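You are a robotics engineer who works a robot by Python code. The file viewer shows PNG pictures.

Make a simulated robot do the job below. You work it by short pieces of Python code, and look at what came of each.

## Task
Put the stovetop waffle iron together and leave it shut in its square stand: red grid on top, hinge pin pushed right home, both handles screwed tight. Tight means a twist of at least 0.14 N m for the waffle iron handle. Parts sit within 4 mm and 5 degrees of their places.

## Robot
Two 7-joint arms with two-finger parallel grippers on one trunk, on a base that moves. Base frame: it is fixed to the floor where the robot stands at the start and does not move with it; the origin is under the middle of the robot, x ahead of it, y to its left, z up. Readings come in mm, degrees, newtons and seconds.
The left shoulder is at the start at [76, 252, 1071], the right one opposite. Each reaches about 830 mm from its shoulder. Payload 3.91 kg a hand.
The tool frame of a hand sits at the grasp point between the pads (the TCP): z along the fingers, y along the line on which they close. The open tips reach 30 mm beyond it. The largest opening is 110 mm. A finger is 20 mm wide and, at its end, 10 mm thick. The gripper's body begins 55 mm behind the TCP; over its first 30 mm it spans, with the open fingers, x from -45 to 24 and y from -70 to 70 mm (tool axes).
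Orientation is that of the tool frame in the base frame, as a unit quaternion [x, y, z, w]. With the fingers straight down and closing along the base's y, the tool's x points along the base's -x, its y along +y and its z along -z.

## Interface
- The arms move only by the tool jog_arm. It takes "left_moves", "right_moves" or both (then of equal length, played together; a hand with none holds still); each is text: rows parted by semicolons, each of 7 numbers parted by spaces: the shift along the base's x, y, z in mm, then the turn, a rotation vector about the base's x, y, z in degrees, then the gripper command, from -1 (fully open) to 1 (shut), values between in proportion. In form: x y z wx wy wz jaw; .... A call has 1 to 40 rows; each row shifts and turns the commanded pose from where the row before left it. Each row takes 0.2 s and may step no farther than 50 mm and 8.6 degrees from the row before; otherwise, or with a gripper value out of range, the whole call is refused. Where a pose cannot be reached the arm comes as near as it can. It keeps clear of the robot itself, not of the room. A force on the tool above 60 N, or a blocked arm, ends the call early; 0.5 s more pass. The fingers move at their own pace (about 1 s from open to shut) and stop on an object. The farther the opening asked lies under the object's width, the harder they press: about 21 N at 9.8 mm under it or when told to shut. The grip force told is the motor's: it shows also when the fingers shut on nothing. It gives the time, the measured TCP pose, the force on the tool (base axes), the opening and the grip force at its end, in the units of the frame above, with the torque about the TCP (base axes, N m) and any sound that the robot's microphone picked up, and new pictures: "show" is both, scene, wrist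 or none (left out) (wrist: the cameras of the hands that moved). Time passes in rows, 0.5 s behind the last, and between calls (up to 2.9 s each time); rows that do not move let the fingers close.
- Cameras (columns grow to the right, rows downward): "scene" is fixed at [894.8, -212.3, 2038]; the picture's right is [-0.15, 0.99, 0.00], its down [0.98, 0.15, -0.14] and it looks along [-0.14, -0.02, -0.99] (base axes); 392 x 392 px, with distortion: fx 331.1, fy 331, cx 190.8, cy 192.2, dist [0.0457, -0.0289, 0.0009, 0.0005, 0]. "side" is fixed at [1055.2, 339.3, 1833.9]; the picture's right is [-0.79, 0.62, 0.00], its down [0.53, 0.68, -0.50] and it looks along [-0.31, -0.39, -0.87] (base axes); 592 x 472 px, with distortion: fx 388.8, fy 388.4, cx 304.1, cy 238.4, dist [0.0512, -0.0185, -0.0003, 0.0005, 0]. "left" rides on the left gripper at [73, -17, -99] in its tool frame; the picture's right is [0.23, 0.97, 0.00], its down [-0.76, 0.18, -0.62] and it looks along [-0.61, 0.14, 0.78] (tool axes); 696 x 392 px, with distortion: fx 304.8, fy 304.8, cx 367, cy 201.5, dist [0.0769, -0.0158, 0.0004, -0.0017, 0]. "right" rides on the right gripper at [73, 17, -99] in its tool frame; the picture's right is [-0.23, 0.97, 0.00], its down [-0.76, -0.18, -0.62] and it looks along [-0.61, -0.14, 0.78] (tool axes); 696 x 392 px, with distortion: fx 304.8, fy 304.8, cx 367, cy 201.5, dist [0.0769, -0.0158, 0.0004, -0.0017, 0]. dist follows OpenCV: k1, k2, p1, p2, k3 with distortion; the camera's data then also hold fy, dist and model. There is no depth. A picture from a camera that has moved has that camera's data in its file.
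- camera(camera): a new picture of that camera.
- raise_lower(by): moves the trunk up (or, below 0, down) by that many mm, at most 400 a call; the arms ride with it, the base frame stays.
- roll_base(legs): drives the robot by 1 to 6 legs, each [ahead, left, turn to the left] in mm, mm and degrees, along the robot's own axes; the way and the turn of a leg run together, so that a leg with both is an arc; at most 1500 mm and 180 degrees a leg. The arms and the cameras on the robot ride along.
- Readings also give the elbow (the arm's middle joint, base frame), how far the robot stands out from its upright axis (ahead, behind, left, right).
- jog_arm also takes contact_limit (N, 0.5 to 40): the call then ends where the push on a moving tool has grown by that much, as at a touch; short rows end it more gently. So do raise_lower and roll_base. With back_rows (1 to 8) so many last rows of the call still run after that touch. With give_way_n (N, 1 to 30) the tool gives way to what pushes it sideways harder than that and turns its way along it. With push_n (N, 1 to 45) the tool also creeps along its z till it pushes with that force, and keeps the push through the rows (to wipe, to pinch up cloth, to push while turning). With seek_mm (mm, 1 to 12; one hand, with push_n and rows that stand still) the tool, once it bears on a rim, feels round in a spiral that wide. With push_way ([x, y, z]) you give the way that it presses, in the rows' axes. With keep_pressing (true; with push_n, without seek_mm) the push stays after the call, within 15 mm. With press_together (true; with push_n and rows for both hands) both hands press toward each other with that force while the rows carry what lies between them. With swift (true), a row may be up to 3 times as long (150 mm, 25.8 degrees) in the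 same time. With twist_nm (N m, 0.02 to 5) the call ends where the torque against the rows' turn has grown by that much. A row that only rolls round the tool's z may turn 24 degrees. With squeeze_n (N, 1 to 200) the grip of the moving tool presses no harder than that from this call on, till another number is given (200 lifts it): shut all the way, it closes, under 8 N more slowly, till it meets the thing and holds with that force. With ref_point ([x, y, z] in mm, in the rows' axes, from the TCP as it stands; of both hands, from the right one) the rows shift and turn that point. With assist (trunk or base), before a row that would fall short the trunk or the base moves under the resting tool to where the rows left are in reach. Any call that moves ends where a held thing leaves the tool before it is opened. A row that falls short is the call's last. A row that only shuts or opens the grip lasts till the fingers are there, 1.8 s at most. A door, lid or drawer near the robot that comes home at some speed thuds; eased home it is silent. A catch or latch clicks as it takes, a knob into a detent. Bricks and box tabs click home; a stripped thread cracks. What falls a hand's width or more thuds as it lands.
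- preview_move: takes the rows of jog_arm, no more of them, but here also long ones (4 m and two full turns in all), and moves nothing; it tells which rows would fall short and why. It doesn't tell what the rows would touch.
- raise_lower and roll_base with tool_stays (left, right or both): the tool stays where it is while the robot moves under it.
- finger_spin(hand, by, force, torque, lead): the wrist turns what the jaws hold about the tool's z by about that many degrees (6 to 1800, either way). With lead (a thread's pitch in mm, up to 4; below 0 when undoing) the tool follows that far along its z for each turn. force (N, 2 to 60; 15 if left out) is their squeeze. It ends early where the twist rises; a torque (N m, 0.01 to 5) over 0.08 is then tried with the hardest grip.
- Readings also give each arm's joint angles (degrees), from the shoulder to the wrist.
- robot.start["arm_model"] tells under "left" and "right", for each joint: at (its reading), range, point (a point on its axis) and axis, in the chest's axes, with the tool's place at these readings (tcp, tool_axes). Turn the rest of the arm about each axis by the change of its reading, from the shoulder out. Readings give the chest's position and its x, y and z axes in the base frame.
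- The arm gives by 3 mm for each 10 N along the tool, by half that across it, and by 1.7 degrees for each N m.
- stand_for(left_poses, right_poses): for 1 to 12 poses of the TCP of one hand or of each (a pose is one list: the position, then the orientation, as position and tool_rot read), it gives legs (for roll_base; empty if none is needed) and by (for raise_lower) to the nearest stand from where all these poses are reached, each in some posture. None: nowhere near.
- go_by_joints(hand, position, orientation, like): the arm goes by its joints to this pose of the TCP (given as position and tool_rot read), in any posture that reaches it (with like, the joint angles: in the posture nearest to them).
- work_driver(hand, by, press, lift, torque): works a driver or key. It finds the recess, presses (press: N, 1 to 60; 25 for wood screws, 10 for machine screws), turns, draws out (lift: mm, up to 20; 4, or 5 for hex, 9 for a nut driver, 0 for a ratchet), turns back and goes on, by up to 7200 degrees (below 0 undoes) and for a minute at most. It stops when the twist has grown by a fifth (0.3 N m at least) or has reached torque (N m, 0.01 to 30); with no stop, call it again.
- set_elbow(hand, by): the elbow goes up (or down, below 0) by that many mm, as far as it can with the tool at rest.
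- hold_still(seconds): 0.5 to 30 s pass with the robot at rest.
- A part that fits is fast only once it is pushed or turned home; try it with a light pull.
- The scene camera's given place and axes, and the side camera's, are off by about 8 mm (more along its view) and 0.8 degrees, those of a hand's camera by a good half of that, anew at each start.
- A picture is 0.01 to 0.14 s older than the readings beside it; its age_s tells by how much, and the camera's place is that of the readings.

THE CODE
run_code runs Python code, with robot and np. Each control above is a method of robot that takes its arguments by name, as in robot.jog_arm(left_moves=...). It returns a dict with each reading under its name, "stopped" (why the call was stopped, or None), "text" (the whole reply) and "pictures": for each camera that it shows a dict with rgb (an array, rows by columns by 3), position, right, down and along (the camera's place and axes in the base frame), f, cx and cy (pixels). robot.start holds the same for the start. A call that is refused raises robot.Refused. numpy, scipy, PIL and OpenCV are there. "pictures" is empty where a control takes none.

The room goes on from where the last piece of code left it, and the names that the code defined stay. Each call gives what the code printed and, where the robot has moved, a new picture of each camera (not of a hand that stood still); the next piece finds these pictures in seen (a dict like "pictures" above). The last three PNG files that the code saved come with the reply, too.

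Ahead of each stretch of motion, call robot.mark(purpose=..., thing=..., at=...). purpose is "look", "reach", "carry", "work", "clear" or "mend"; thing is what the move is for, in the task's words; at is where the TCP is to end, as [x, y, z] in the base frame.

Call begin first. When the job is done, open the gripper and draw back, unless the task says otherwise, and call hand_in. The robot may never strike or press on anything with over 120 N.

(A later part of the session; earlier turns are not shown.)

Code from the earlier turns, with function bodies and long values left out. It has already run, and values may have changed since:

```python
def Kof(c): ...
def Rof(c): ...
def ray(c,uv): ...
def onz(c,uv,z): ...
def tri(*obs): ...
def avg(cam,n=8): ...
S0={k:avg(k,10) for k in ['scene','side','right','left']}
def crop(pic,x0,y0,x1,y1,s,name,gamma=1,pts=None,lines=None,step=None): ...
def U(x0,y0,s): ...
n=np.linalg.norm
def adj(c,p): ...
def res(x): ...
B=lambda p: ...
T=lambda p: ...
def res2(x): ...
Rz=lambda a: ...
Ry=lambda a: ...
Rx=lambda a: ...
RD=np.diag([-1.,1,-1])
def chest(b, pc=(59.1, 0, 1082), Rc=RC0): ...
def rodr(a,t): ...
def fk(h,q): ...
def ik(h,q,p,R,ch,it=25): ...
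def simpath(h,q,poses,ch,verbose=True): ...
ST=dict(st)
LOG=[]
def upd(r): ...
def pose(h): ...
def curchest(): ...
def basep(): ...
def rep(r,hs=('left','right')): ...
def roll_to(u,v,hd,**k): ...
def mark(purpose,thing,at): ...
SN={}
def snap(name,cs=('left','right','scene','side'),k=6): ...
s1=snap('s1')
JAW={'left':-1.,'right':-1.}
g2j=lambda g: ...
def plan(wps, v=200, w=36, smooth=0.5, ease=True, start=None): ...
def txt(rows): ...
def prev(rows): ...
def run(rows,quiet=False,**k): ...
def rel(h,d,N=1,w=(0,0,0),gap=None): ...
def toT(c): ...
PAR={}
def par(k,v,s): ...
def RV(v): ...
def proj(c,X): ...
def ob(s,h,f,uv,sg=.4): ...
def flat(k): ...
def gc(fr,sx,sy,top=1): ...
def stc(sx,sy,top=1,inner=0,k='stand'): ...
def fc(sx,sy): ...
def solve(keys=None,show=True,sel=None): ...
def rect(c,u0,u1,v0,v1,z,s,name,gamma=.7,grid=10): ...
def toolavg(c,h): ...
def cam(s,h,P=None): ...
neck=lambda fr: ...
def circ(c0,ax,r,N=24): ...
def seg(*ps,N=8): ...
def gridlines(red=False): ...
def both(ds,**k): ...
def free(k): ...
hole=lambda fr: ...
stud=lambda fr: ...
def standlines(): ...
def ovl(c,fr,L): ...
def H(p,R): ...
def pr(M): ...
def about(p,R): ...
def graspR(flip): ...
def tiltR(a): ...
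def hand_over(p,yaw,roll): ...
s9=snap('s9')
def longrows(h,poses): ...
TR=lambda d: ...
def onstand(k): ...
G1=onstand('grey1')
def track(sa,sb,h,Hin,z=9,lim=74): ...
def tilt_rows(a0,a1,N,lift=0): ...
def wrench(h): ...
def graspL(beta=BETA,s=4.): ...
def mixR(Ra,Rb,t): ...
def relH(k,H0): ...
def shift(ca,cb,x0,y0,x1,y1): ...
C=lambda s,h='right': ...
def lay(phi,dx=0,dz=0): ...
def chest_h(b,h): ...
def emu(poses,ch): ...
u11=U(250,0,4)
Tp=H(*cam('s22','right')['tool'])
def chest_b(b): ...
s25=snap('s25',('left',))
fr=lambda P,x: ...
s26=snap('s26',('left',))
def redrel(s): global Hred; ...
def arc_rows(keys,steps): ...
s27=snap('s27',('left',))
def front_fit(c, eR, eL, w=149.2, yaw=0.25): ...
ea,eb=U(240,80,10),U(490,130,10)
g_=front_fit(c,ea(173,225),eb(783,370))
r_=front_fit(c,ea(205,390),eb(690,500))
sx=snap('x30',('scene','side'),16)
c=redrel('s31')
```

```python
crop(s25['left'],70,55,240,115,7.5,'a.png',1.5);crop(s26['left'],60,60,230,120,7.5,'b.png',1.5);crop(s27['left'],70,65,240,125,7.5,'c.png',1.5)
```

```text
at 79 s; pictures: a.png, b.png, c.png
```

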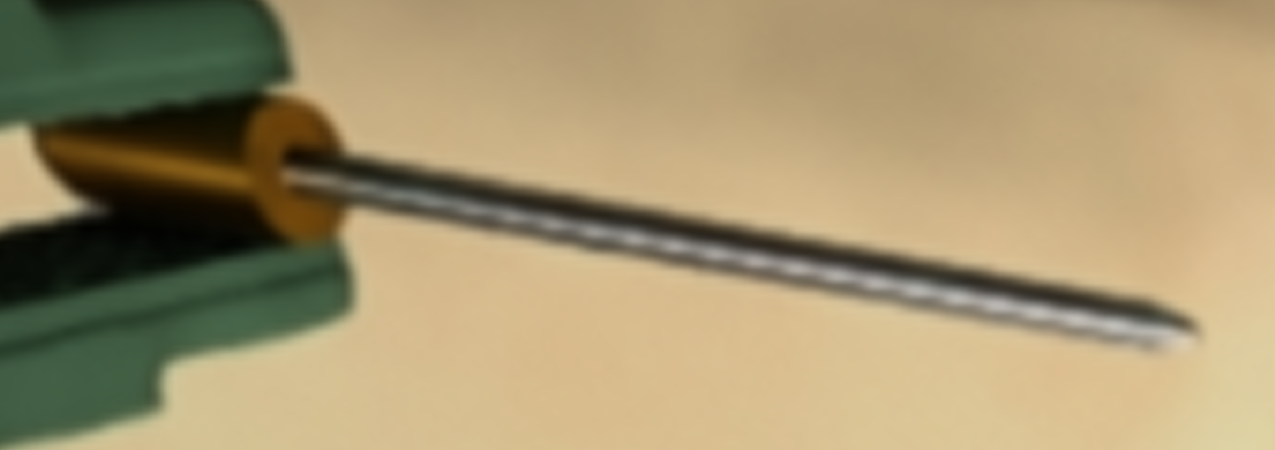

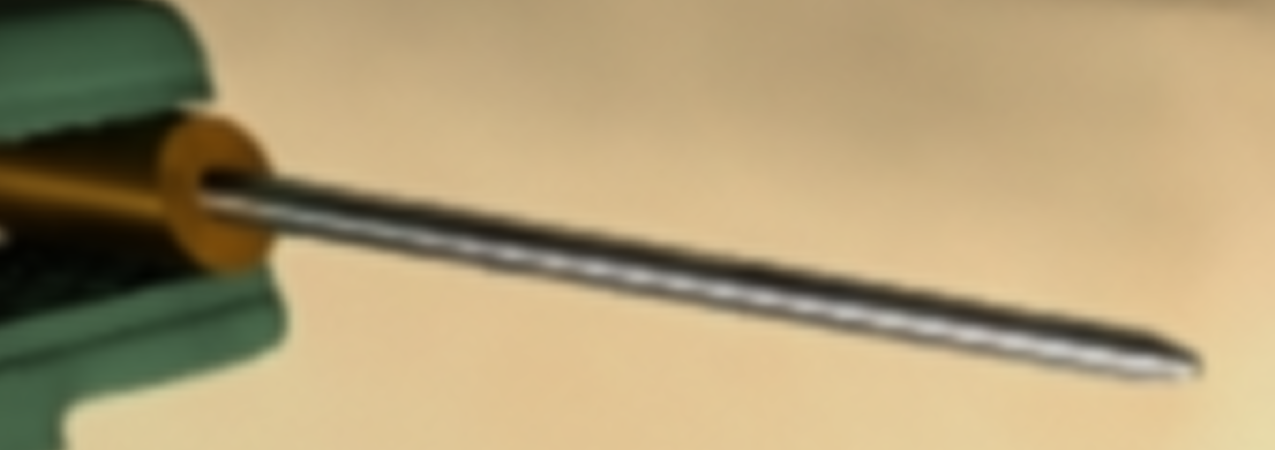

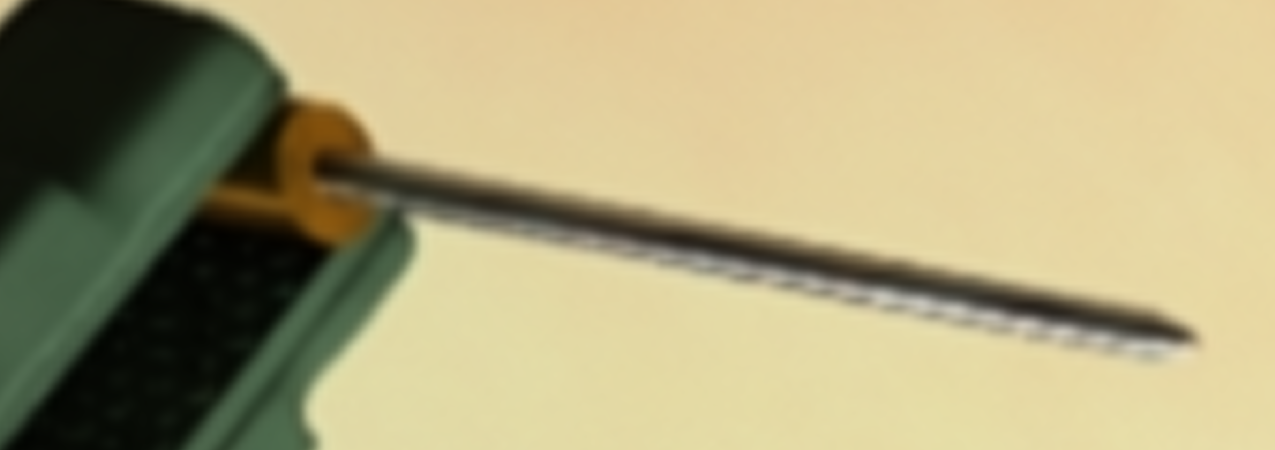

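```python
q25,q26,q27=U(70,55,7.5),U(60,60,7.5),U(70,65,7.5)
s31r=snap('s31r',('right',))
par('ptip',[782,90,924],20);par('psho',[789,-5,924],20)
PT=lambda k:(lambda P,c:P[k])
for s,uu,a,b in[('s25',q25,(1197,335),(297,169)),('s26',q26,(1200,366),(218,195)),('s27',q27,(1197,345),(328,174))]:
    ob(s,'left',PT('ptip'),uu(*a));ob(s,'left',PT('psho'),uu(*b))
ob('s29','left',PT('ptip'),(241,93),1);ob('s29','left',PT('psho'),(134,64.5),1.5)
ob('s31r','right',PT('psho'),u11(457,606),.5)
w=U(270,0,5.4);w27=U(240,0,3.6);w29=U(240,60,3.7)
for s,uu,L in[('s25',w,[(stc(1,-1),(167,363)),(stc(1,1),(1022,572)),(gc(G1,1,-1),(222,322)),(gc(G1,1,1),(1003,515))]),('s26',w,[(stc(1,-1),(143,398)),(stc(1,1),(1053,613))]),('s28',w27,[(gc(G1,-1,-1),(117,25)),(gc(G1,-1,1),(1270,313)),(stud(G1),(1198,64))]),('s29',w29,[(gc(G1,-1,-1),(63,143)),(gc(G1,-1,1),(1211,390)),(stud(G1),(1074,356))])]:
    for f,xy in L: ob(s,'left',f,uu(*xy),.6)
solve(show=['grey1','stand','zt','G','N','K','ptip','psho','m_left','m_right','e_s31r_right'])
d=PAR['ptip']-PAR['psho'];print(n(d),(d/n(d)).round(4).tolist())
pc,Rc=cam('s31r','right')['tool'];tipT=Rc.T@(PAR['ptip']-pc);shoT=Rc.T@(PAR['psho']-pc);print(tipT,shoT)
Ti=np.linalg.inv(Tp);print((Ti@[879.3,33.8,842.9,1])[:3],(Ti@[879.3,-63,848.6,1])[:3])
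cc=cam('s31r','right');print(proj(cc,PAR['psho']+d*.5),proj(cc,PAR['psho']+d*.55),u11(309,0))
Hgrey=H(G1(PAR,(0,0,0)),Rz(PAR['grey1'][2]));hh=PAR['G'][1]
mouth=G1(PAR,(PAR['K'][0],-53.2,hh));print(mouth)
```

```text
rms 0.7460510462147507 big [('s16', 'left', [359.4, 122.2], [1.3, 2.9])]
m_left [-6.58  5.67  1.12 -0.06 -0.41  0.03] +- [0.32 0.25 0.5  0.08 0.11 0.06]
m_right [ 3.52 -1.41  3.49 -0.5  -0.14 -0.16] +- [0.35 0.28 0.5  0.09 0.12 0.07]
zt [840.9] +- [0.47]
G [74.6  13.03] +- [0.11 0.11]
stand [659.82 233.62   0.17] +- [0.31 0.25 0.08]
K [93.97 14.   30.17 50.   11.  ] +- [0.21 2.   0.15 1.   3.  ]
N [100.34  29.86   6.75  11.66] +- [0.21 0.13 0.17 0.21]
grey1 [660.35 233.62   0.23  40.26] +- [0.33 0.27 0.11 0.5 ]
ptip [781.06  94.31 924.74] +- [0.51 0.46 0.85]
psho [787.21  -3.08 923.4 ] +- [0.45 0.64 0.85]
e_s31r_right [-0.1  -0.19  0.09 -0.    0.    0.  ] +- [0.48 0.47 0.58 0.12 0.12 0.12]
97.60039852485349 [-0.063, 0.9979, 0.0137]
[108.53   1.13  33.61] [11.45  0.5  23.55]
[107.14  -0.88  33.82] [10.78 -0.66 23.01]
[[332.96  23.67]] [[328.84   6.83]] (327.25, 0.0)
[754.54 180.79 894.19]
at 79 s; pictures: none, as the robot has not moved
```

```python
tipT=np.array([108.3,.9,33.7]);shoT=np.array([11.3,.4,23.4]);dT=(tipT-shoT)/n(tipT-shoT)
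def frame(a,b): a=np.array(a)/n(a);b=np.array(b)-a*(a@np.array(b));b=b/n(b);return np.array([a,b,np.cross(a,b)]).T
ax=Hgrey[:3,1];Rins=frame(ax,Hgrey[:3,0])@frame(dT,[0,1,0]).T
pin_at=lambda s:mouth+ax*s-Rins@tipT
mark('carry','hinge pin',pin_at(-5))
rows=plan({'right':[(pin_at(-30)+[3,0,3],Rins,None),(pin_at(-6),Rins,None)]},v=[110,60],start={'right':cam('s31r','right')['tool']});print(prev(rows))
r=run(rows)
def pinrep(s):
    p,R=cam(s,'right')['tool'];G=Hgrey[:3,:3]
    print('tip',G.T@(p+R@tipT-mouth),'sho',G.T@(p+R@shoT-mouth));p,R=pose('right');print(' raw tip',G.T@(p+R@tipT-mouth),'sho',G.T@(p+R@shoT-mouth))
s32=snap('s32',('right','side','scene','left'),12);pinrep('s32')
crop(s32['side'],255,200,325,280,14,'a.png',.7);crop(s32['scene'],190,180,260,235,14,'b.png',.7)
c=cam('s32','left');p,R=cam('s32','right')['tool'];crop(c,130,10,290,110,7,'c.png',.7,pts=proj(c,np.array([p+R@shoT,p+R@(shoT+dT*20)])))
```

```text
every row is in reach
t 81.4 stopped: None
  TEXT ["right joints allow a turn about the tool's z of: [210.0, -140.0]"]
  right p [755.16  61.29 917.5 ] z [-0.002, 0.109, -0.994] y [1.0, 0.012, -0.001] F [-0.53  1.19 -0.2 ] M [-0.01  0.04 -0.01] gap 14.9 gf 20.8 q [ 114.   16. -118.   73.  -73.   60.  -25.]
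tip [-0.87 -6.34  1.72] sho [  -0.57 -103.89    1.46]
 raw tip [ 0.16 -8.18  1.57] sho [   0.42 -105.73    1.27]
at 81 s; pictures: scene, right, side, a.png, b.png, c.png
```

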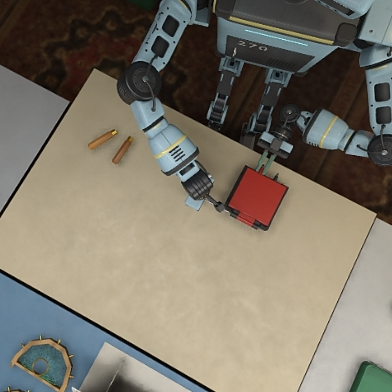

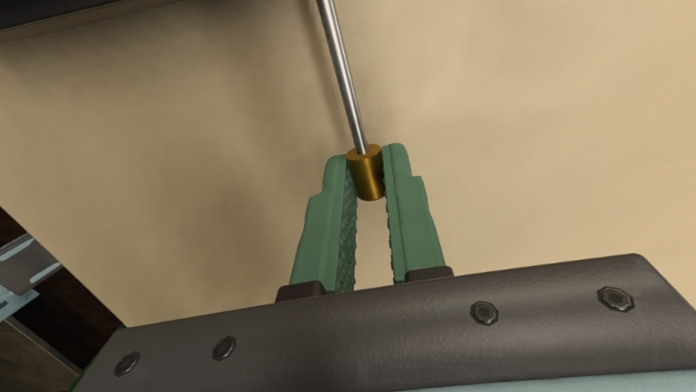

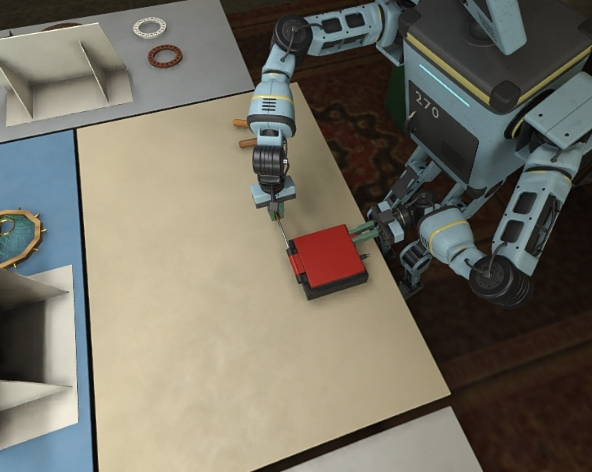

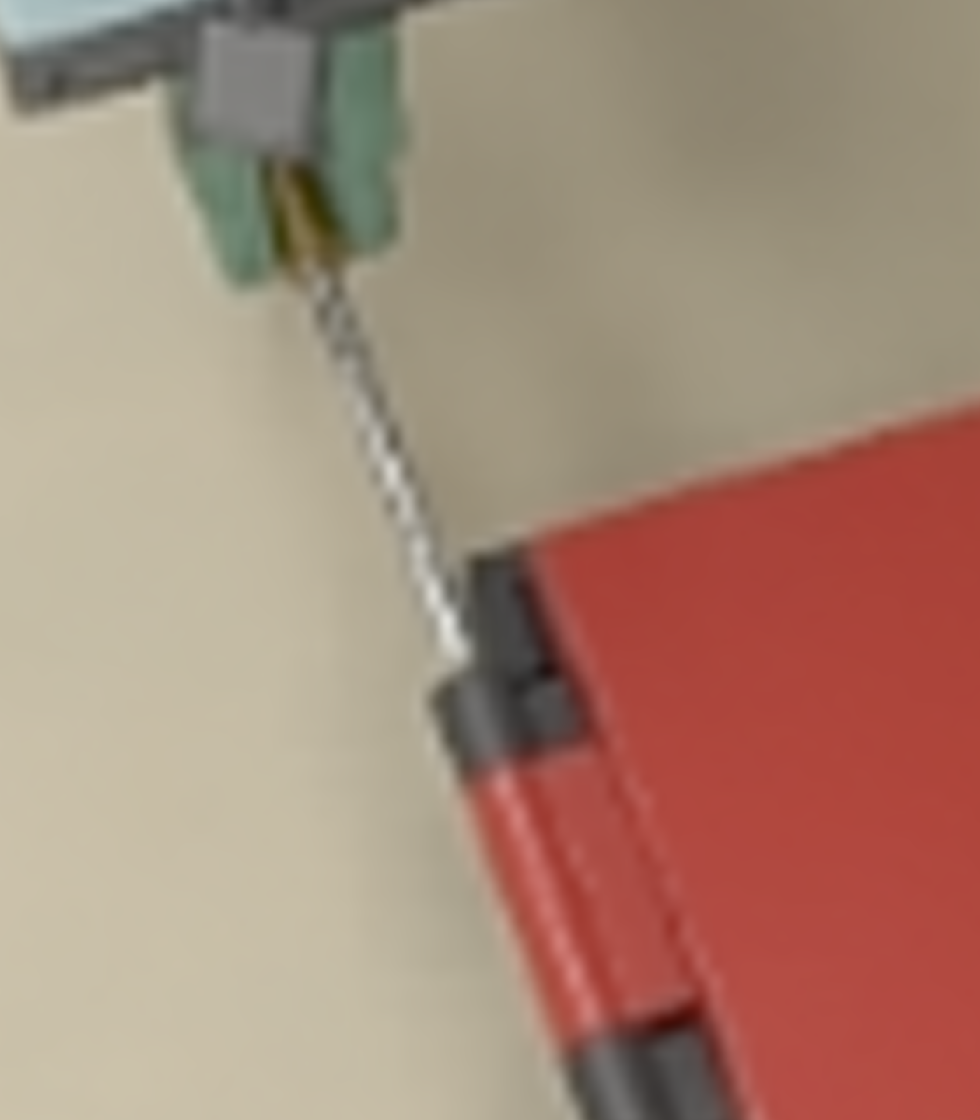

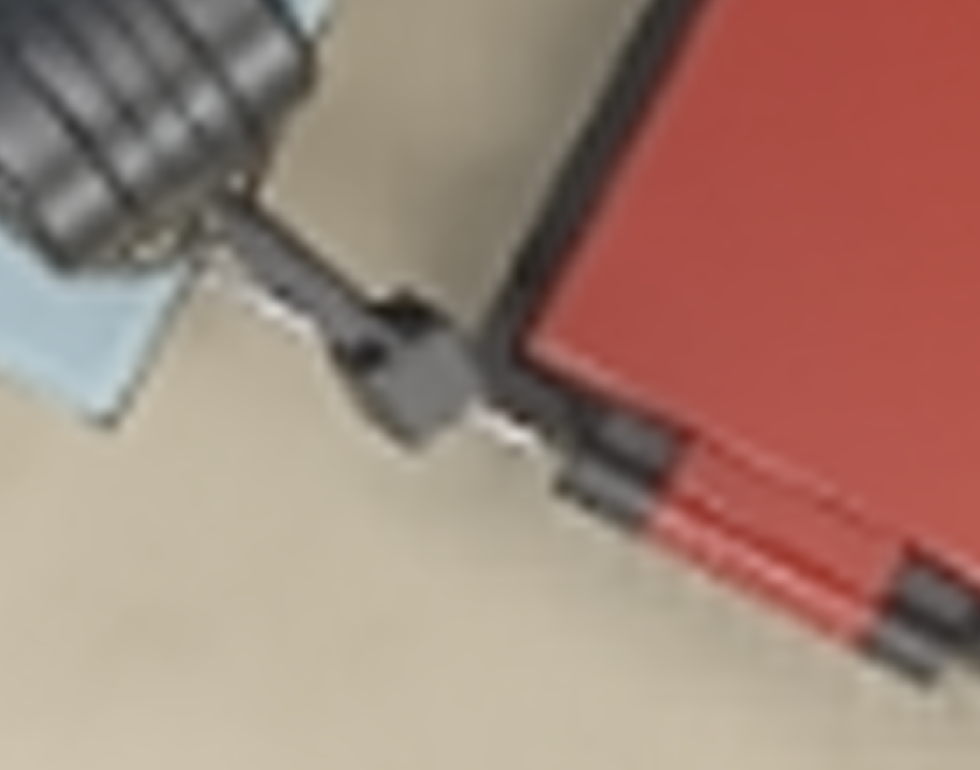

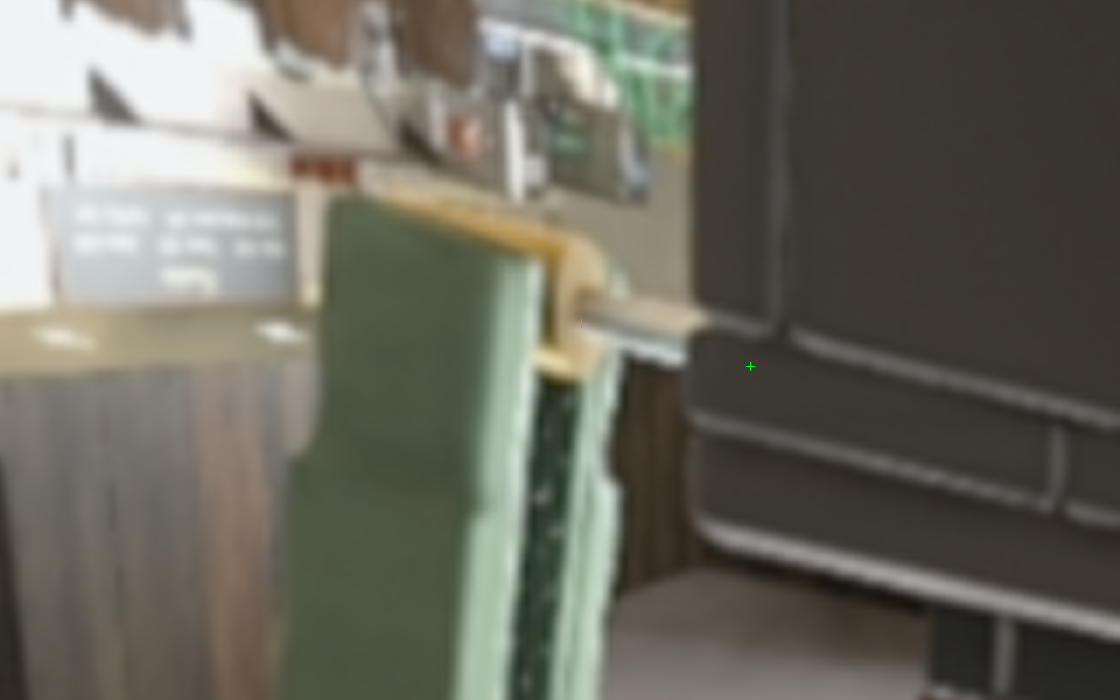

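```python
mark('work','hinge pin',pin_at(66))
r=run({'right':rel('right',ax*4+[.4,0,-1.1],1)+rel('right',ax*20,6)},contact_limit=3);snap('s33',('right',));pinrep('s33');wrench('right')
if not r['stopped'] and n(ST['right_ft_force'])<2.5:
    r=run({'right':rel('right',ax*20,6)},contact_limit=4);snap('s34',('right',));pinrep('s34');wrench('right')
```

```text
t 82.6 stopped: stopped in row 4 (right hand): the force on the tool changed by as much as was asked; the commanded pose now lies on the row's line, as far along as the tool got
  TEXT ["right joints allow a turn about the tool's z of: [210.0, -140.0]", "stopped in row 4 (right hand): the force on the tool changed by as much as was asked; the commanded pose now lies on the row's line, as far along as the tool got"]
  right p [755.08  70.49 916.2 ] z [-0.002, 0.109, -0.994] y [1.0, 0.012, -0.001] F [-0.61 -0.96  0.1 ] M [-0.02 -0.01  0.  ] gap 14.9 gf 21.1 q [ 113.   14. -118.   72.  -73.   61.  -25.]
tip [-0.33  1.68  0.23] sho [ -0.05 -95.86  -0.04]
 raw tip [0.12 1.02 0.27] sho [  0.38 -96.52  -0.03]
  tool-axes F [-0.94 -0.63 -0.2 ] M at pad [-0.02 -0.   -0.  ]
at 83 s; pictures: scene, right, side
```

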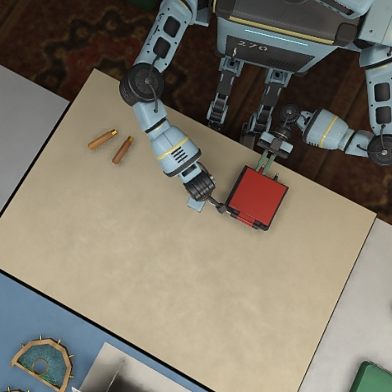

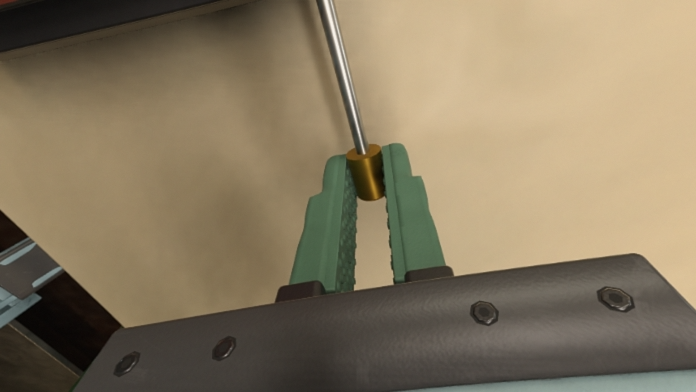

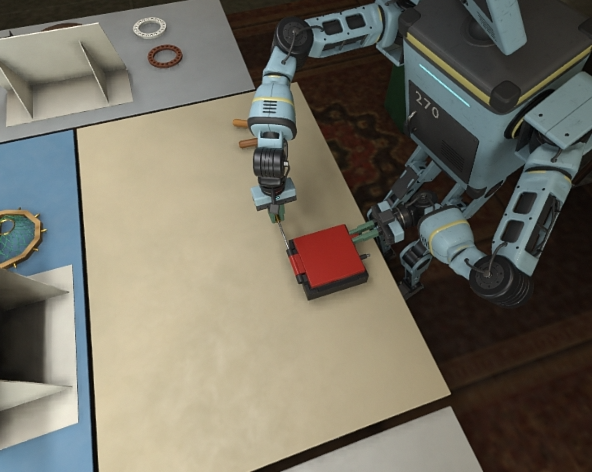

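```python
def tipforce():
    p,R=pose('right');F=T(ST.get('right_mean force',ST['right_ft_force']));M=T(ST['right_torque']);rr=R@tipT/1000
    # M = r x F ; solve lateral parts from torque
    Fu=(rr[0]*F[1]-M[2])/rr[1];Fz=(M[0]+rr[2]*F[1])/rr[1];print('  F',F,'at tip from torque: Fu %.2f Fz %.2f'%(Fu,Fz))
r=run({'right':rel('right',ax*2,2)+rel('right',(0,0,0),2)});snap('s34',('right','left'));pinrep('s34');tipforce();rep(r,['left'])
print(shift(s32['right'],SN['s34']['right'],310,2,350,40))
```

```text
t 83.5 stopped: None
  TEXT ["right joints allow a turn about the tool's z of: [210.0, -140.0]"]
  right p [753.63  70.09 915.  ] z [-0.002, 0.109, -0.994] y [1.0, 0.012, -0.001] F [-0.08 -0.98  0.  ] M [-0.02 -0.02  0.02] gap 14.9 gf 20.9 q [ 113.   14. -118.   72.  -73.   61.  -25.]
tip [-1.37  1.32 -0.4 ] sho [ -1.18 -96.23  -0.7 ]
 raw tip [-1.33  0.62 -0.93] sho [ -1.07 -96.92  -1.23]
  F [-0.44 -0.01 -0.53] at tip from torque: Fu -0.18 Fz -0.22
t 83.5 stopped: None
  TEXT ["right joints allow a turn about the tool's z of: [210.0, -140.0]"]
  left p [552.38 202.82 904.3 ] z [0.973, 0.003, -0.231] y [-0.002, 1.0, 0.001] F [-1.3   0.07  0.  ] M [ 0.02 -0.02  0.1 ] gap 12.6 gf 21.1 q [  83.   34. -122.  128.  -34.  -91.  109.]
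[-0.04  0.27]
at 84 s; pictures: scene, side
```

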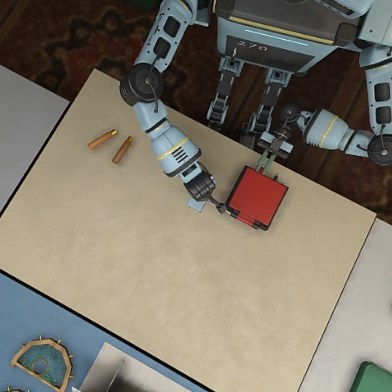

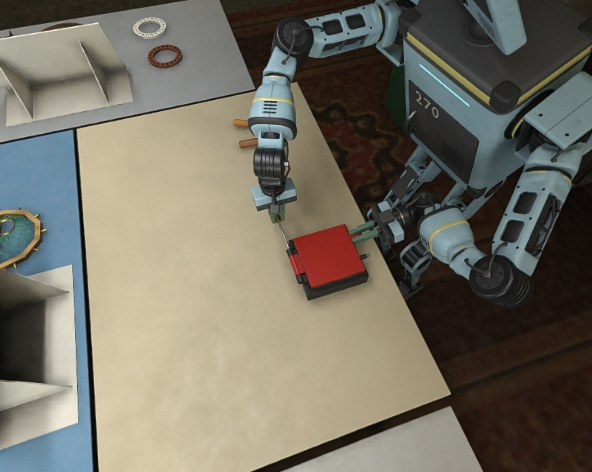

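```python
def fkp(l,h):
    p,R,_,_=fk(h,l[h+'_joint angles']);return p
for l in LOG[-3:]: print(l['clock'],l['right_joint angles'],curchest()[1]@fkp(l,'right')+curchest()[0],l['chest position'])
def standedge(s):
    c=cam(s,'right');g=c['rgbf'].mean(2);out=[]
    for x in(60,120,180):
        col=g[:90,x-2:x+3].mean(1);d=np.diff(col);i=np.argmax(d);y=i+.5+(d[i-1]-d[i+1])/(2*(d[i-1]-2*d[i]+d[i+1]));out.append(onz(cam('s32','right'),(x,y),881)[1])
    return np.array(out)
for s in('s32','s33','s34'): print(s,standedge(s))
print(shift(s32['left'],SN['s34']['left'],168,66,222,110))
```

```text
81.4 [114.0, 15.5, -118.4, 73.3, -73.3, 60.4, -25.0] [753.75  63.23 918.16] [200.3, -51.4, 1213.9]
82.6 [113.4, 14.3, -118.0, 71.8, -73.2, 60.7, -25.2] [754.02  70.66 916.45] [200.2, -51.4, 1213.9]
83.5 [113.4, 14.2, -118.0, 71.8, -73.3, 60.7, -25.0] [753.78  71.32 916.41] [200.1, -51.5, 1213.9]
s32 [147.29 147.3  143.12]
s33 [140.53 140.63 140.76]
s34 [139.84 139.93 140.03]
Traceback (most recent call last):
  File "code57", line 11, in <module>
    print(shift(s32['left'],SN['s34']['left'],168,66,222,110))
          ~~~~~^^^^^^^^^^^^^^^^^^^^^^^^^^^^^^^^^^^^^^^^^^^^^^
  File "code33", line 4, in shift
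    M=np.eye(2,3,dtype=np.float32);cv2.findTransformECC(a,b,M,cv2.MOTION_TRANSLATION);return M[:,2]
                                   ~~~~~~~~~~~~~~~~~~~~^^^^^^^^^^^^^^^^^^^^^^^^^^^^^^
cv2.error: OpenCV(4.12.0) /io/opencv/modules/video/src/ecc.cpp:589: error: (-7:Iterations do not converge) The algorithm stopped before its convergence. The correlation is going to be minimized. Images may be uncorrelated or non-overlapped in function 'findTransformECC'
at 84 s; pictures: none, as the robot has not moved
```

```python
for i in range(3):
    r=run({'right':rel('right',ax*2,1)+rel('right',(0,0,0),2)},quiet=True);s='s35_%d'%i;snap(s,('right',));pinrep(s);tipforce()
    print(standedge(s),curchest()[1]@fkp(LOG[-1],'right')+curchest()[0],shift(s32['right'],SN[s]['right'],310,2,350,40))
    if n(ST['right_mean force'])>2: break
```

```text
tip [ 0.08  1.89 -0.95] sho [  0.31 -95.66  -1.24]
 raw tip [ 0.14  0.07 -0.13] sho [  0.39 -97.47  -0.43]
  F [ 0.07 -4.35  0.65] at tip from torque: Fu -0.70 Fz 0.90
[139.63 139.75 139.95] [756.08  70.17 914.9 ] [0.17 1.37]
at 84 s; pictures: scene, side
```

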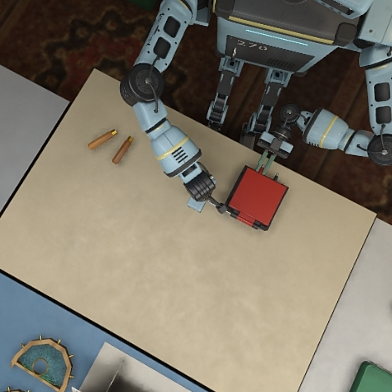

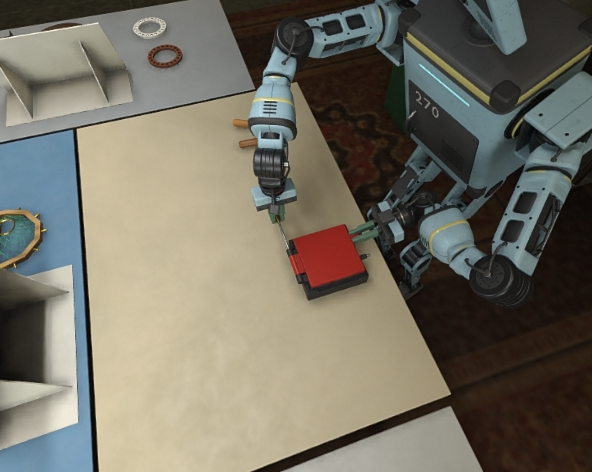

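```python
crop(s1['right'],420,180,515,220,13,'a.png',.5)
crop(S0['side'],258,360,300,422,16,'b.png',.5)
crop(s9['side'],280,238,312,292,16,'c.png',.5)
```

```text
at 84 s; pictures: a.png, b.png, c.png
```

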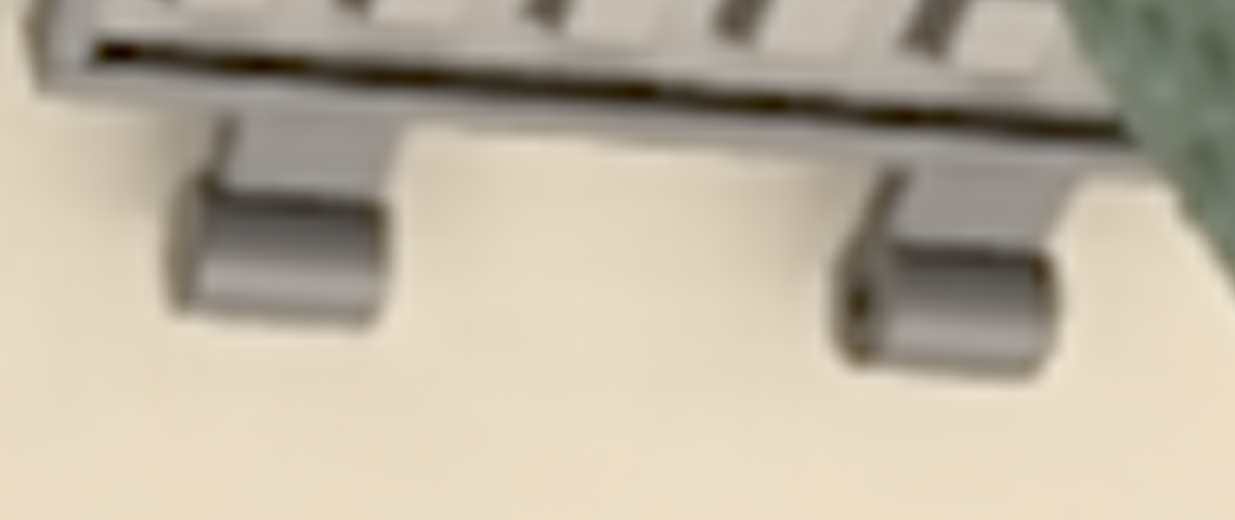

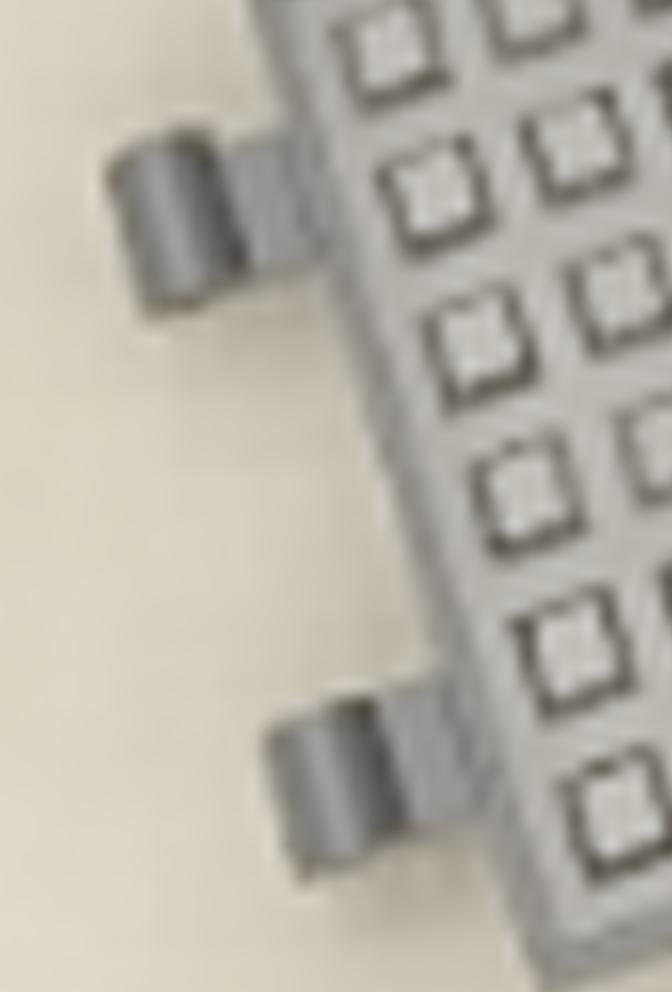

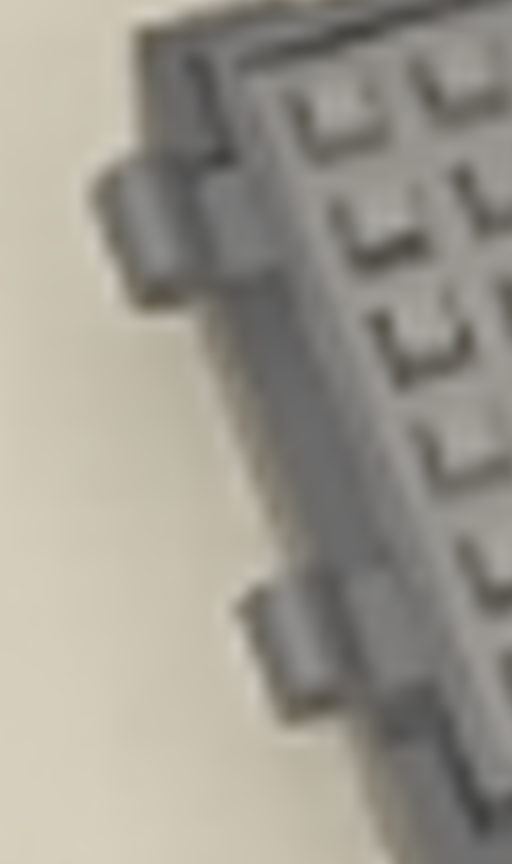

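```python
mouthL=G1(PAR,(PAR['K'][0],50.1,hh));print(mouthL)
Rdown=Rz(90)@Tp[:3,:3];pdown=np.array([700,65,Tp[2,3]]);print(Rdown,pdown)
RinsL=Rz(180)@Rins
pl,Rl=pose('left');pR,RR=pose('right')
PR=[(pR-ax*30+[0,0,25],RR),(pdown+[10,-20,70],mixR(RR,Rdown,.6)),(pdown+[0,0,15],Rdown),(pdown,Rdown),((760,-140,960),RD),((760,-140,960),RD),((760,-140,960),RD),((755,60,930),RD),((755,150,922),RD),((755,168,922),RD),((755,168,922),RD)]
PL=[(pl,Rl),(pl-Rl[:,2]*40,Rl),((540,240,980),mixR(Rl,Rdown,.5)),((540,240,980),mixR(Rl,Rdown,.5)),((660,130,960),Rdown),(pdown+[0,0,40],Rdown),(pdown,Rdown),((760,300,970),mixR(Rdown,RinsL,.6)),(mouthL+ax*8-RinsL@tipT,RinsL),(mouthL-ax*65-RinsL@tipT,RinsL),(mouthL+ax*38+[0,0,24],Rx(-20)@RinsL)]
print(prev({'right':longrows('right',PR),'left':longrows('left',PL)}))
simpath('left',ST['left_joint angles'],PL,curchest());simpath('right',ST['right_joint angles'],PR,curchest());
```

```text
[754.13 284.09 894.19]
[[-1.    0.   -0.05]
 [ 0.    1.   -0.  ]
 [ 0.05 -0.   -1.  ]] [700.    65.   871.01]
every row is in reach
left [552. 203. 904.] [  83.   34. -122.  128.  -34.  -91.  109.] err 0.0 0.0 max 0.0 elb [ 374.  487. 1066.] wr [368. 202. 948.] d 334
left [513. 203. 914.] [  81.   35. -125.  134.  -38.  -97.  107.] err 0.0 0.0 max 0.0 elb [ 364.  491. 1058.] wr [329. 202. 958.] d 304
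left [540. 240. 980.] [ 106.   45. -105.  141.   38.  -79.   90.] err 0.1 0.0 max 0.1 elb [ 362.  537. 1187.] wr [ 426.  240. 1132.] d 272
left [540. 240. 980.] [ 106.   45. -105.  141.   38.  -79.   90.] err 0.1 0.0 max 0.1 elb [ 362.  537. 1187.] wr [ 426.  240. 1132.] d 272
left [660. 130. 960.] [107.  10. -97.  81.  92. -84.  57.] err 0.1 0.0 max 0.1 elb [ 483.  372. 1191.] wr [ 670.  130. 1150.] d 525
left [700.  65. 911.] [101.  -6. -99.  58.  90. -81.  50.] err 0.0 0.0 max 0.0 elb [ 497.  281. 1159.] wr [ 710.   65. 1101.] d 589
left [700.  65. 871.] [  97.   -7. -101.   54.   89.  -78.   49.] err 0.0 0.0 max 0.0 elb [ 493.  271. 1137.] wr [ 710.   65. 1061.] d 598
left [760. 300. 970.] [106.  15. -95.  50.  96. -85.  75.] err 0.0 0.0 max 0.0 elb [ 473.  400. 1189.] wr [ 768.  315. 1159.] d 605
left [754. 403. 916.] [101.  22. -95.  44.  97. -79.  98.] err 0.0 0.0 max 0.0 elb [ 451.  437. 1161.] wr [ 754.  423. 1105.] d 616
left [754. 330. 916.] [101.  19. -96.  52.  95. -77. 109.] err 0.0 0.0 max 0.0 elb [ 459.  422. 1162.] wr [ 754.  350. 1105.] d 602
left [754. 322. 918.] [ 96.  21. -86.  45. 108. -78.  96.] err 0.0 0.0 max 0.0 elb [ 450.  430. 1139.] wr [ 754.  406. 1089.] d 615
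right [755.  40. 941.] [ 117.   20. -118.   78.  -73.   62.  -25.] err 0.0 0.0 max 0.0 elb [ 616. -233. 1240.] wr [ 756.   19. 1130.] d 536
right [710.  45. 941.] [ 116.   20. -115.   85.  -76.   67.  -71.] err 0.1 0.0 max 0.1 elb [ 617. -235. 1237.] wr [ 721.   35. 1130.] d 513
right [700.  65. 886.] [ 110.   14. -115.   79.  -81.   66. -104.] err 0.2 0.0 max 0.3 elb [ 617. -201. 1200.] wr [ 710.   65. 1076.] d 531
right [700.  65. 871.] [ 108.   14. -116.   78.  -81.   65. -105.] err 0.2 0.0 max 0.3 elb [ 617. -198. 1191.] wr [ 710.   65. 1061.] d 535
right [ 760. -140.  960.] [ 121.   44. -118.   92.  -81.   70. -122.] err 0.0 0.0 max 0.0 elb [ 581. -371. 1248.] wr [ 760. -140. 1150.] d 486
right [ 760. -140.  960.] [ 121.   44. -118.   92.  -81.   70. -122.] err 0.0 0.0 max 0.0 elb [ 581. -371. 1248.] wr [ 760. -140. 1150.] d 486
right [ 760. -140.  960.] [ 121.   44. -118.   92.  -81.   70. -122.] err 0.0 0.0 max 0.0 elb [ 581. -371. 1248.] wr [ 760. -140. 1150.] d 486
right [755.  60. 930.] [ 113.   14. -114.   71.  -78.   70. -112.] err 0.0 0.0 max 0.0 elb [ 617. -198. 1219.] wr [ 755.   60. 1120.] d 556
right [755. 150. 922.] [ 108.   -3. -112.   48.  -76.   73. -117.] err 0.1 0.0 max 0.1 elb [ 595. -101. 1192.] wr [ 755.  150. 1112.] d 608
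right [755. 168. 922.] [ 107.   -7. -111.   42.  -75.   75. -119.] err 0.0 0.0 max 0.0 elb [ 585.  -79. 1185.] wr [ 755.  168. 1112.] d 619
right [755. 168. 922.] [ 107.   -7. -111.   42.  -75.   75. -119.] err 0.0 0.0 max 0.0 elb [ 585.  -79. 1185.] wr [ 755.  168. 1112.] d 619
at 84 s; pictures: scene, side
```

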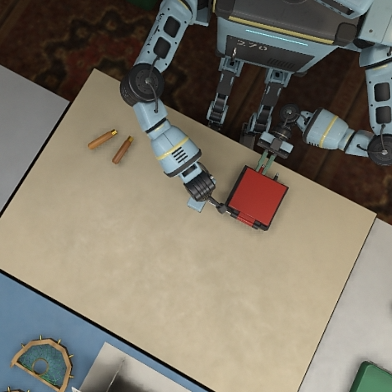

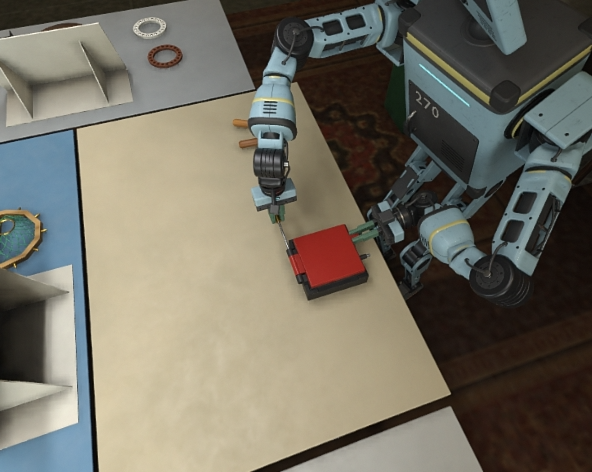

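```python
pdown=np.array([700,58,Tp[2,3]])
mark('mend','hinge pin',pdown)
r0={'left':rel('left',(0,0,0),2,gap=26),'right':rel('right',-ax*8,2)}
JAW['left']=g2j(26)
r1=plan({'right':[(pR-ax*28+[-3,0,12],mixR(RR,Rdown,.1),None),(pdown+[18,-20,55],mixR(RR,Rdown,.6),None),(pdown+[0,0,8],Rdown,None)],
         'left':[(pl-Rl[:,2]*22+[0,0,22],Rl,None),((530,225,965),mixR(Rl,Rdown,.35),34),((565,250,990),mixR(Rl,Rdown,.65),38)]},v=120,w=34,start={'right':(pR-ax*8,RR)},smooth=.3)
rows={h:r0[h]+r1[h] for h in r0};print(len(rows['left']),prev(rows))
if prev(rows).startswith('every'):
    r=run(rows);s36=snap('s36')
    dz=Tp[2,3]-cam('s36','right')['tool'][0][2];print(dz)
    r=run({'right':rel('right',(0,0,dz),3)},contact_limit=4)
    crop(s36['left'],120,0,560,260,3,'a.png',.6)
```

```text
18 left hand would fall short: row 11 (row 11: joint 4 at its end (1 is at the shoulder); short by 7.0 mm and 4.0 degrees; another posture of the arm reaches the last pose; with assist the robot looks for a place from which the rows are in reach)
at 84 s; pictures: scene, side
```

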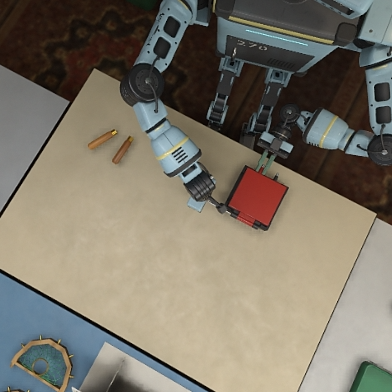

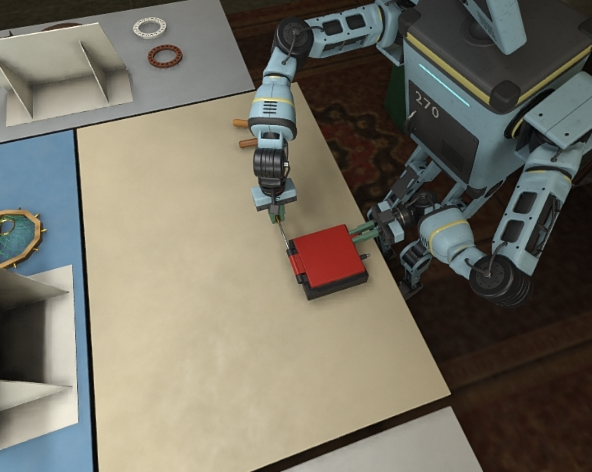

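```python
r1=plan({'right':[(pR-ax*28+[-3,0,12],mixR(RR,Rdown,.1),None),(pdown+[18,-20,55],mixR(RR,Rdown,.6),None),(pdown+[0,0,8],Rdown,None)],
         'left':[(pl-Rl[:,2]*10+[0,0,26],Rl,None),((570,215,975),mixR(Rl,Rdown,.45),34),((600,250,990),mixR(Rl,Rdown,.75),38)]},v=120,w=34,start={'right':(pR-ax*8,RR)},smooth=.3)
rows={h:r0[h]+r1[h] for h in r0};print(len(rows['left']),prev(rows))
if prev(rows).startswith('every'):
    r=run(rows);s36=snap('s36')
    dz=Tp[2,3]-cam('s36','right')['tool'][0][2];print(dz)
    r=run({'right':rel('right',(0,0,dz),3)},contact_limit=4)
    crop(s36['left'],120,0,560,260,3,'a.png',.6)
```

```text
18 every row is in reach
t 88.4 stopped: None
  TEXT ["left joints allow a turn about the tool's z of: [240.0, -110.0]", "right joints allow a turn about the tool's z of: [290.0, -60.0]"]
  left p [601.18 248.96 991.3 ] z [0.296, -0.003, -0.955] y [-0.0, 1.0, -0.004] F [ 0.71 -0.81  0.  ] M [ 0.01  0.01 -0.03] gap 38.5 gf 0.2 q [110.  40. -98. 118.  72. -76.  68.]
  right p [699.98  61.91 878.6 ] z [-0.053, 0.001, -0.999] y [0.005, 1.0, 0.001] F [ 0.1  -0.28 -0.5 ] M [ 0.02 -0.    0.  ] gap 14.9 gf 21.1 q [ 109.   15. -116.   79.  -81.   66. -104.]
-7.1451104090938315
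t 89.8 stopped: stopped in row 3 (right hand): the force on the tool changed by as much as was asked; the commanded pose now lies on the row's line, as far along as the tool got
  TEXT ["right joints allow a turn about the tool's z of: [290.0, -60.0]", "stopped in row 3 (right hand): the force on the tool changed by as much as was asked; the commanded pose now lies on the row's line, as far along as the tool got"]
  right p [699.85  60.8  871.3 ] z [-0.053, 0.001, -0.999] y [0.005, 1.0, 0.001] F [-0.15  1.01 -0.2 ] M [ 0.01 -0.03 -0.05] gap 14.9 gf 20.6 q [ 108.   15. -116.   79.  -82.   65. -104.]
at 90 s; pictures: scene, right, left, side, a.png
```

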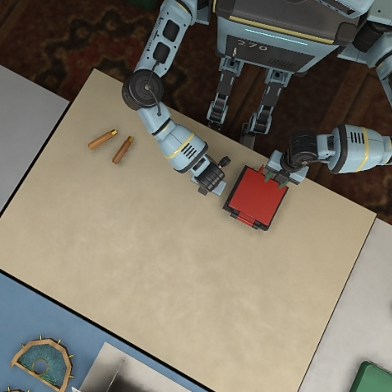

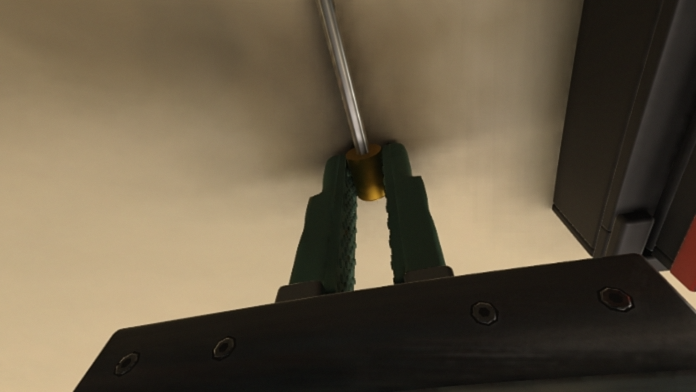

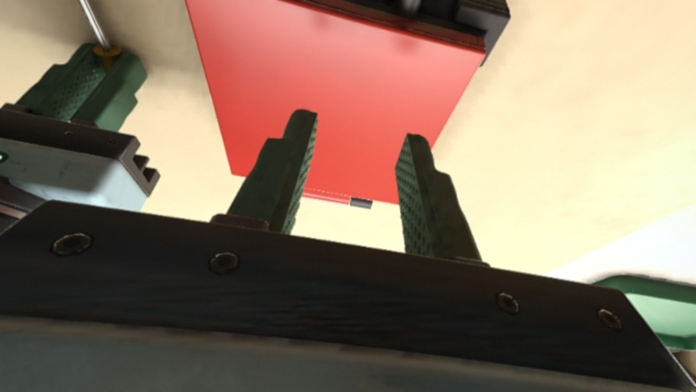

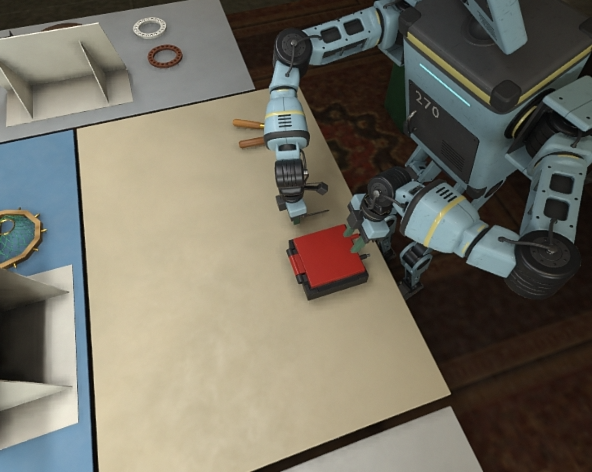

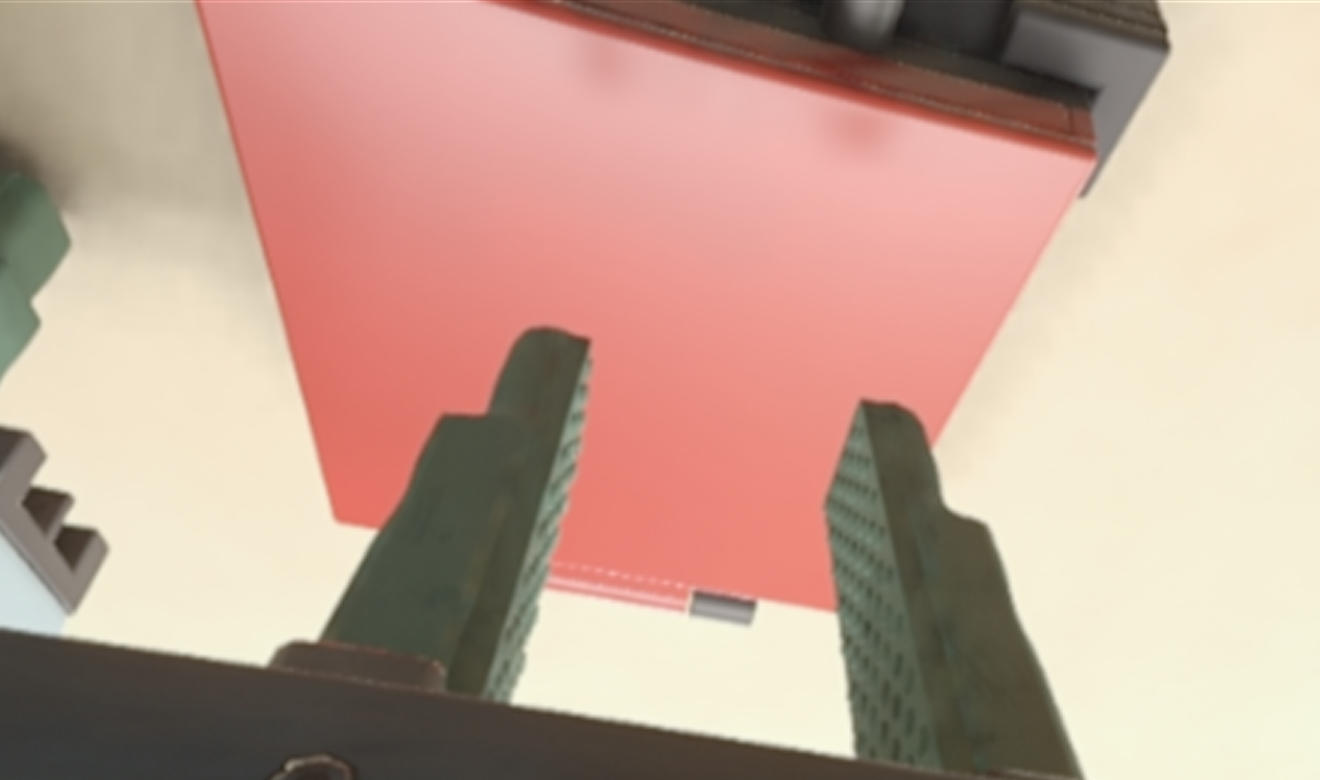

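```python
pR,RR=pose('right');pl,Rl=pose('left');pd2=np.array([700,60.5,871.2])
Rbr=Rx(25)@RD
r0={'right':rel('right',(0,0,0),1,gap=30),'left':rel('left',(0,0,0),1)};JAW['right']=g2j(30)
r1=plan({'right':[(pR+[0,0,25],None,None),((745,-90,945),mixR(RR,Rbr,.6),20),((755,-130,945),Rbr,10)],
         'left':[(pl+[5,-5,0],None,None),((665,140,970),mixR(Rl,Rdown,.7),None),(pd2+[0,0,45],Rdown,None)]},v=[90,170,130],smooth=.3)
rows={h:r0[h]+r1[h] for h in r0};print(len(rows['left']),prev(rows))
if prev(rows).startswith('every'):
    mark('reach','hinge pin',pd2)
    r=run(rows);s37=snap('s37',('left','right'))
    crop(s37['left'],250,0,500,230,4,'a.png',.8);crop(s37['right'],396,0,696,260,3.6,'b.png',.8)
```

```text
14 every row is in reach
t 93.8 stopped: None
  TEXT ["left joints allow a turn about the tool's z of: [220.0, -120.0]", "right joints allow a turn about the tool's z of: [320.0, -30.0]"]
  right p [ 756.68 -128.16  946.1 ] z [0.005, 0.416, -0.91] y [-0.004, 0.91, 0.416] F [ 0.57 -0.12 -0.1 ] M [-0.01 -0.01  0.01] gap 10.1 gf 0.1 q [ 110.   55. -108.   94.  -72.   55. -136.]
  left p [698.93  62.49 917.2 ] z [-0.053, -0.001, -0.999] y [-0.001, 1.0, -0.001] F [ 0.48 -0.47  0.4 ] M [ 0.01  0.01 -0.02] gap 38.5 gf 0.1 q [100.  -6. -96.  57.  87. -83.  51.]
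at 94 s; pictures: scene, right, left, side, a.png, b.png
```

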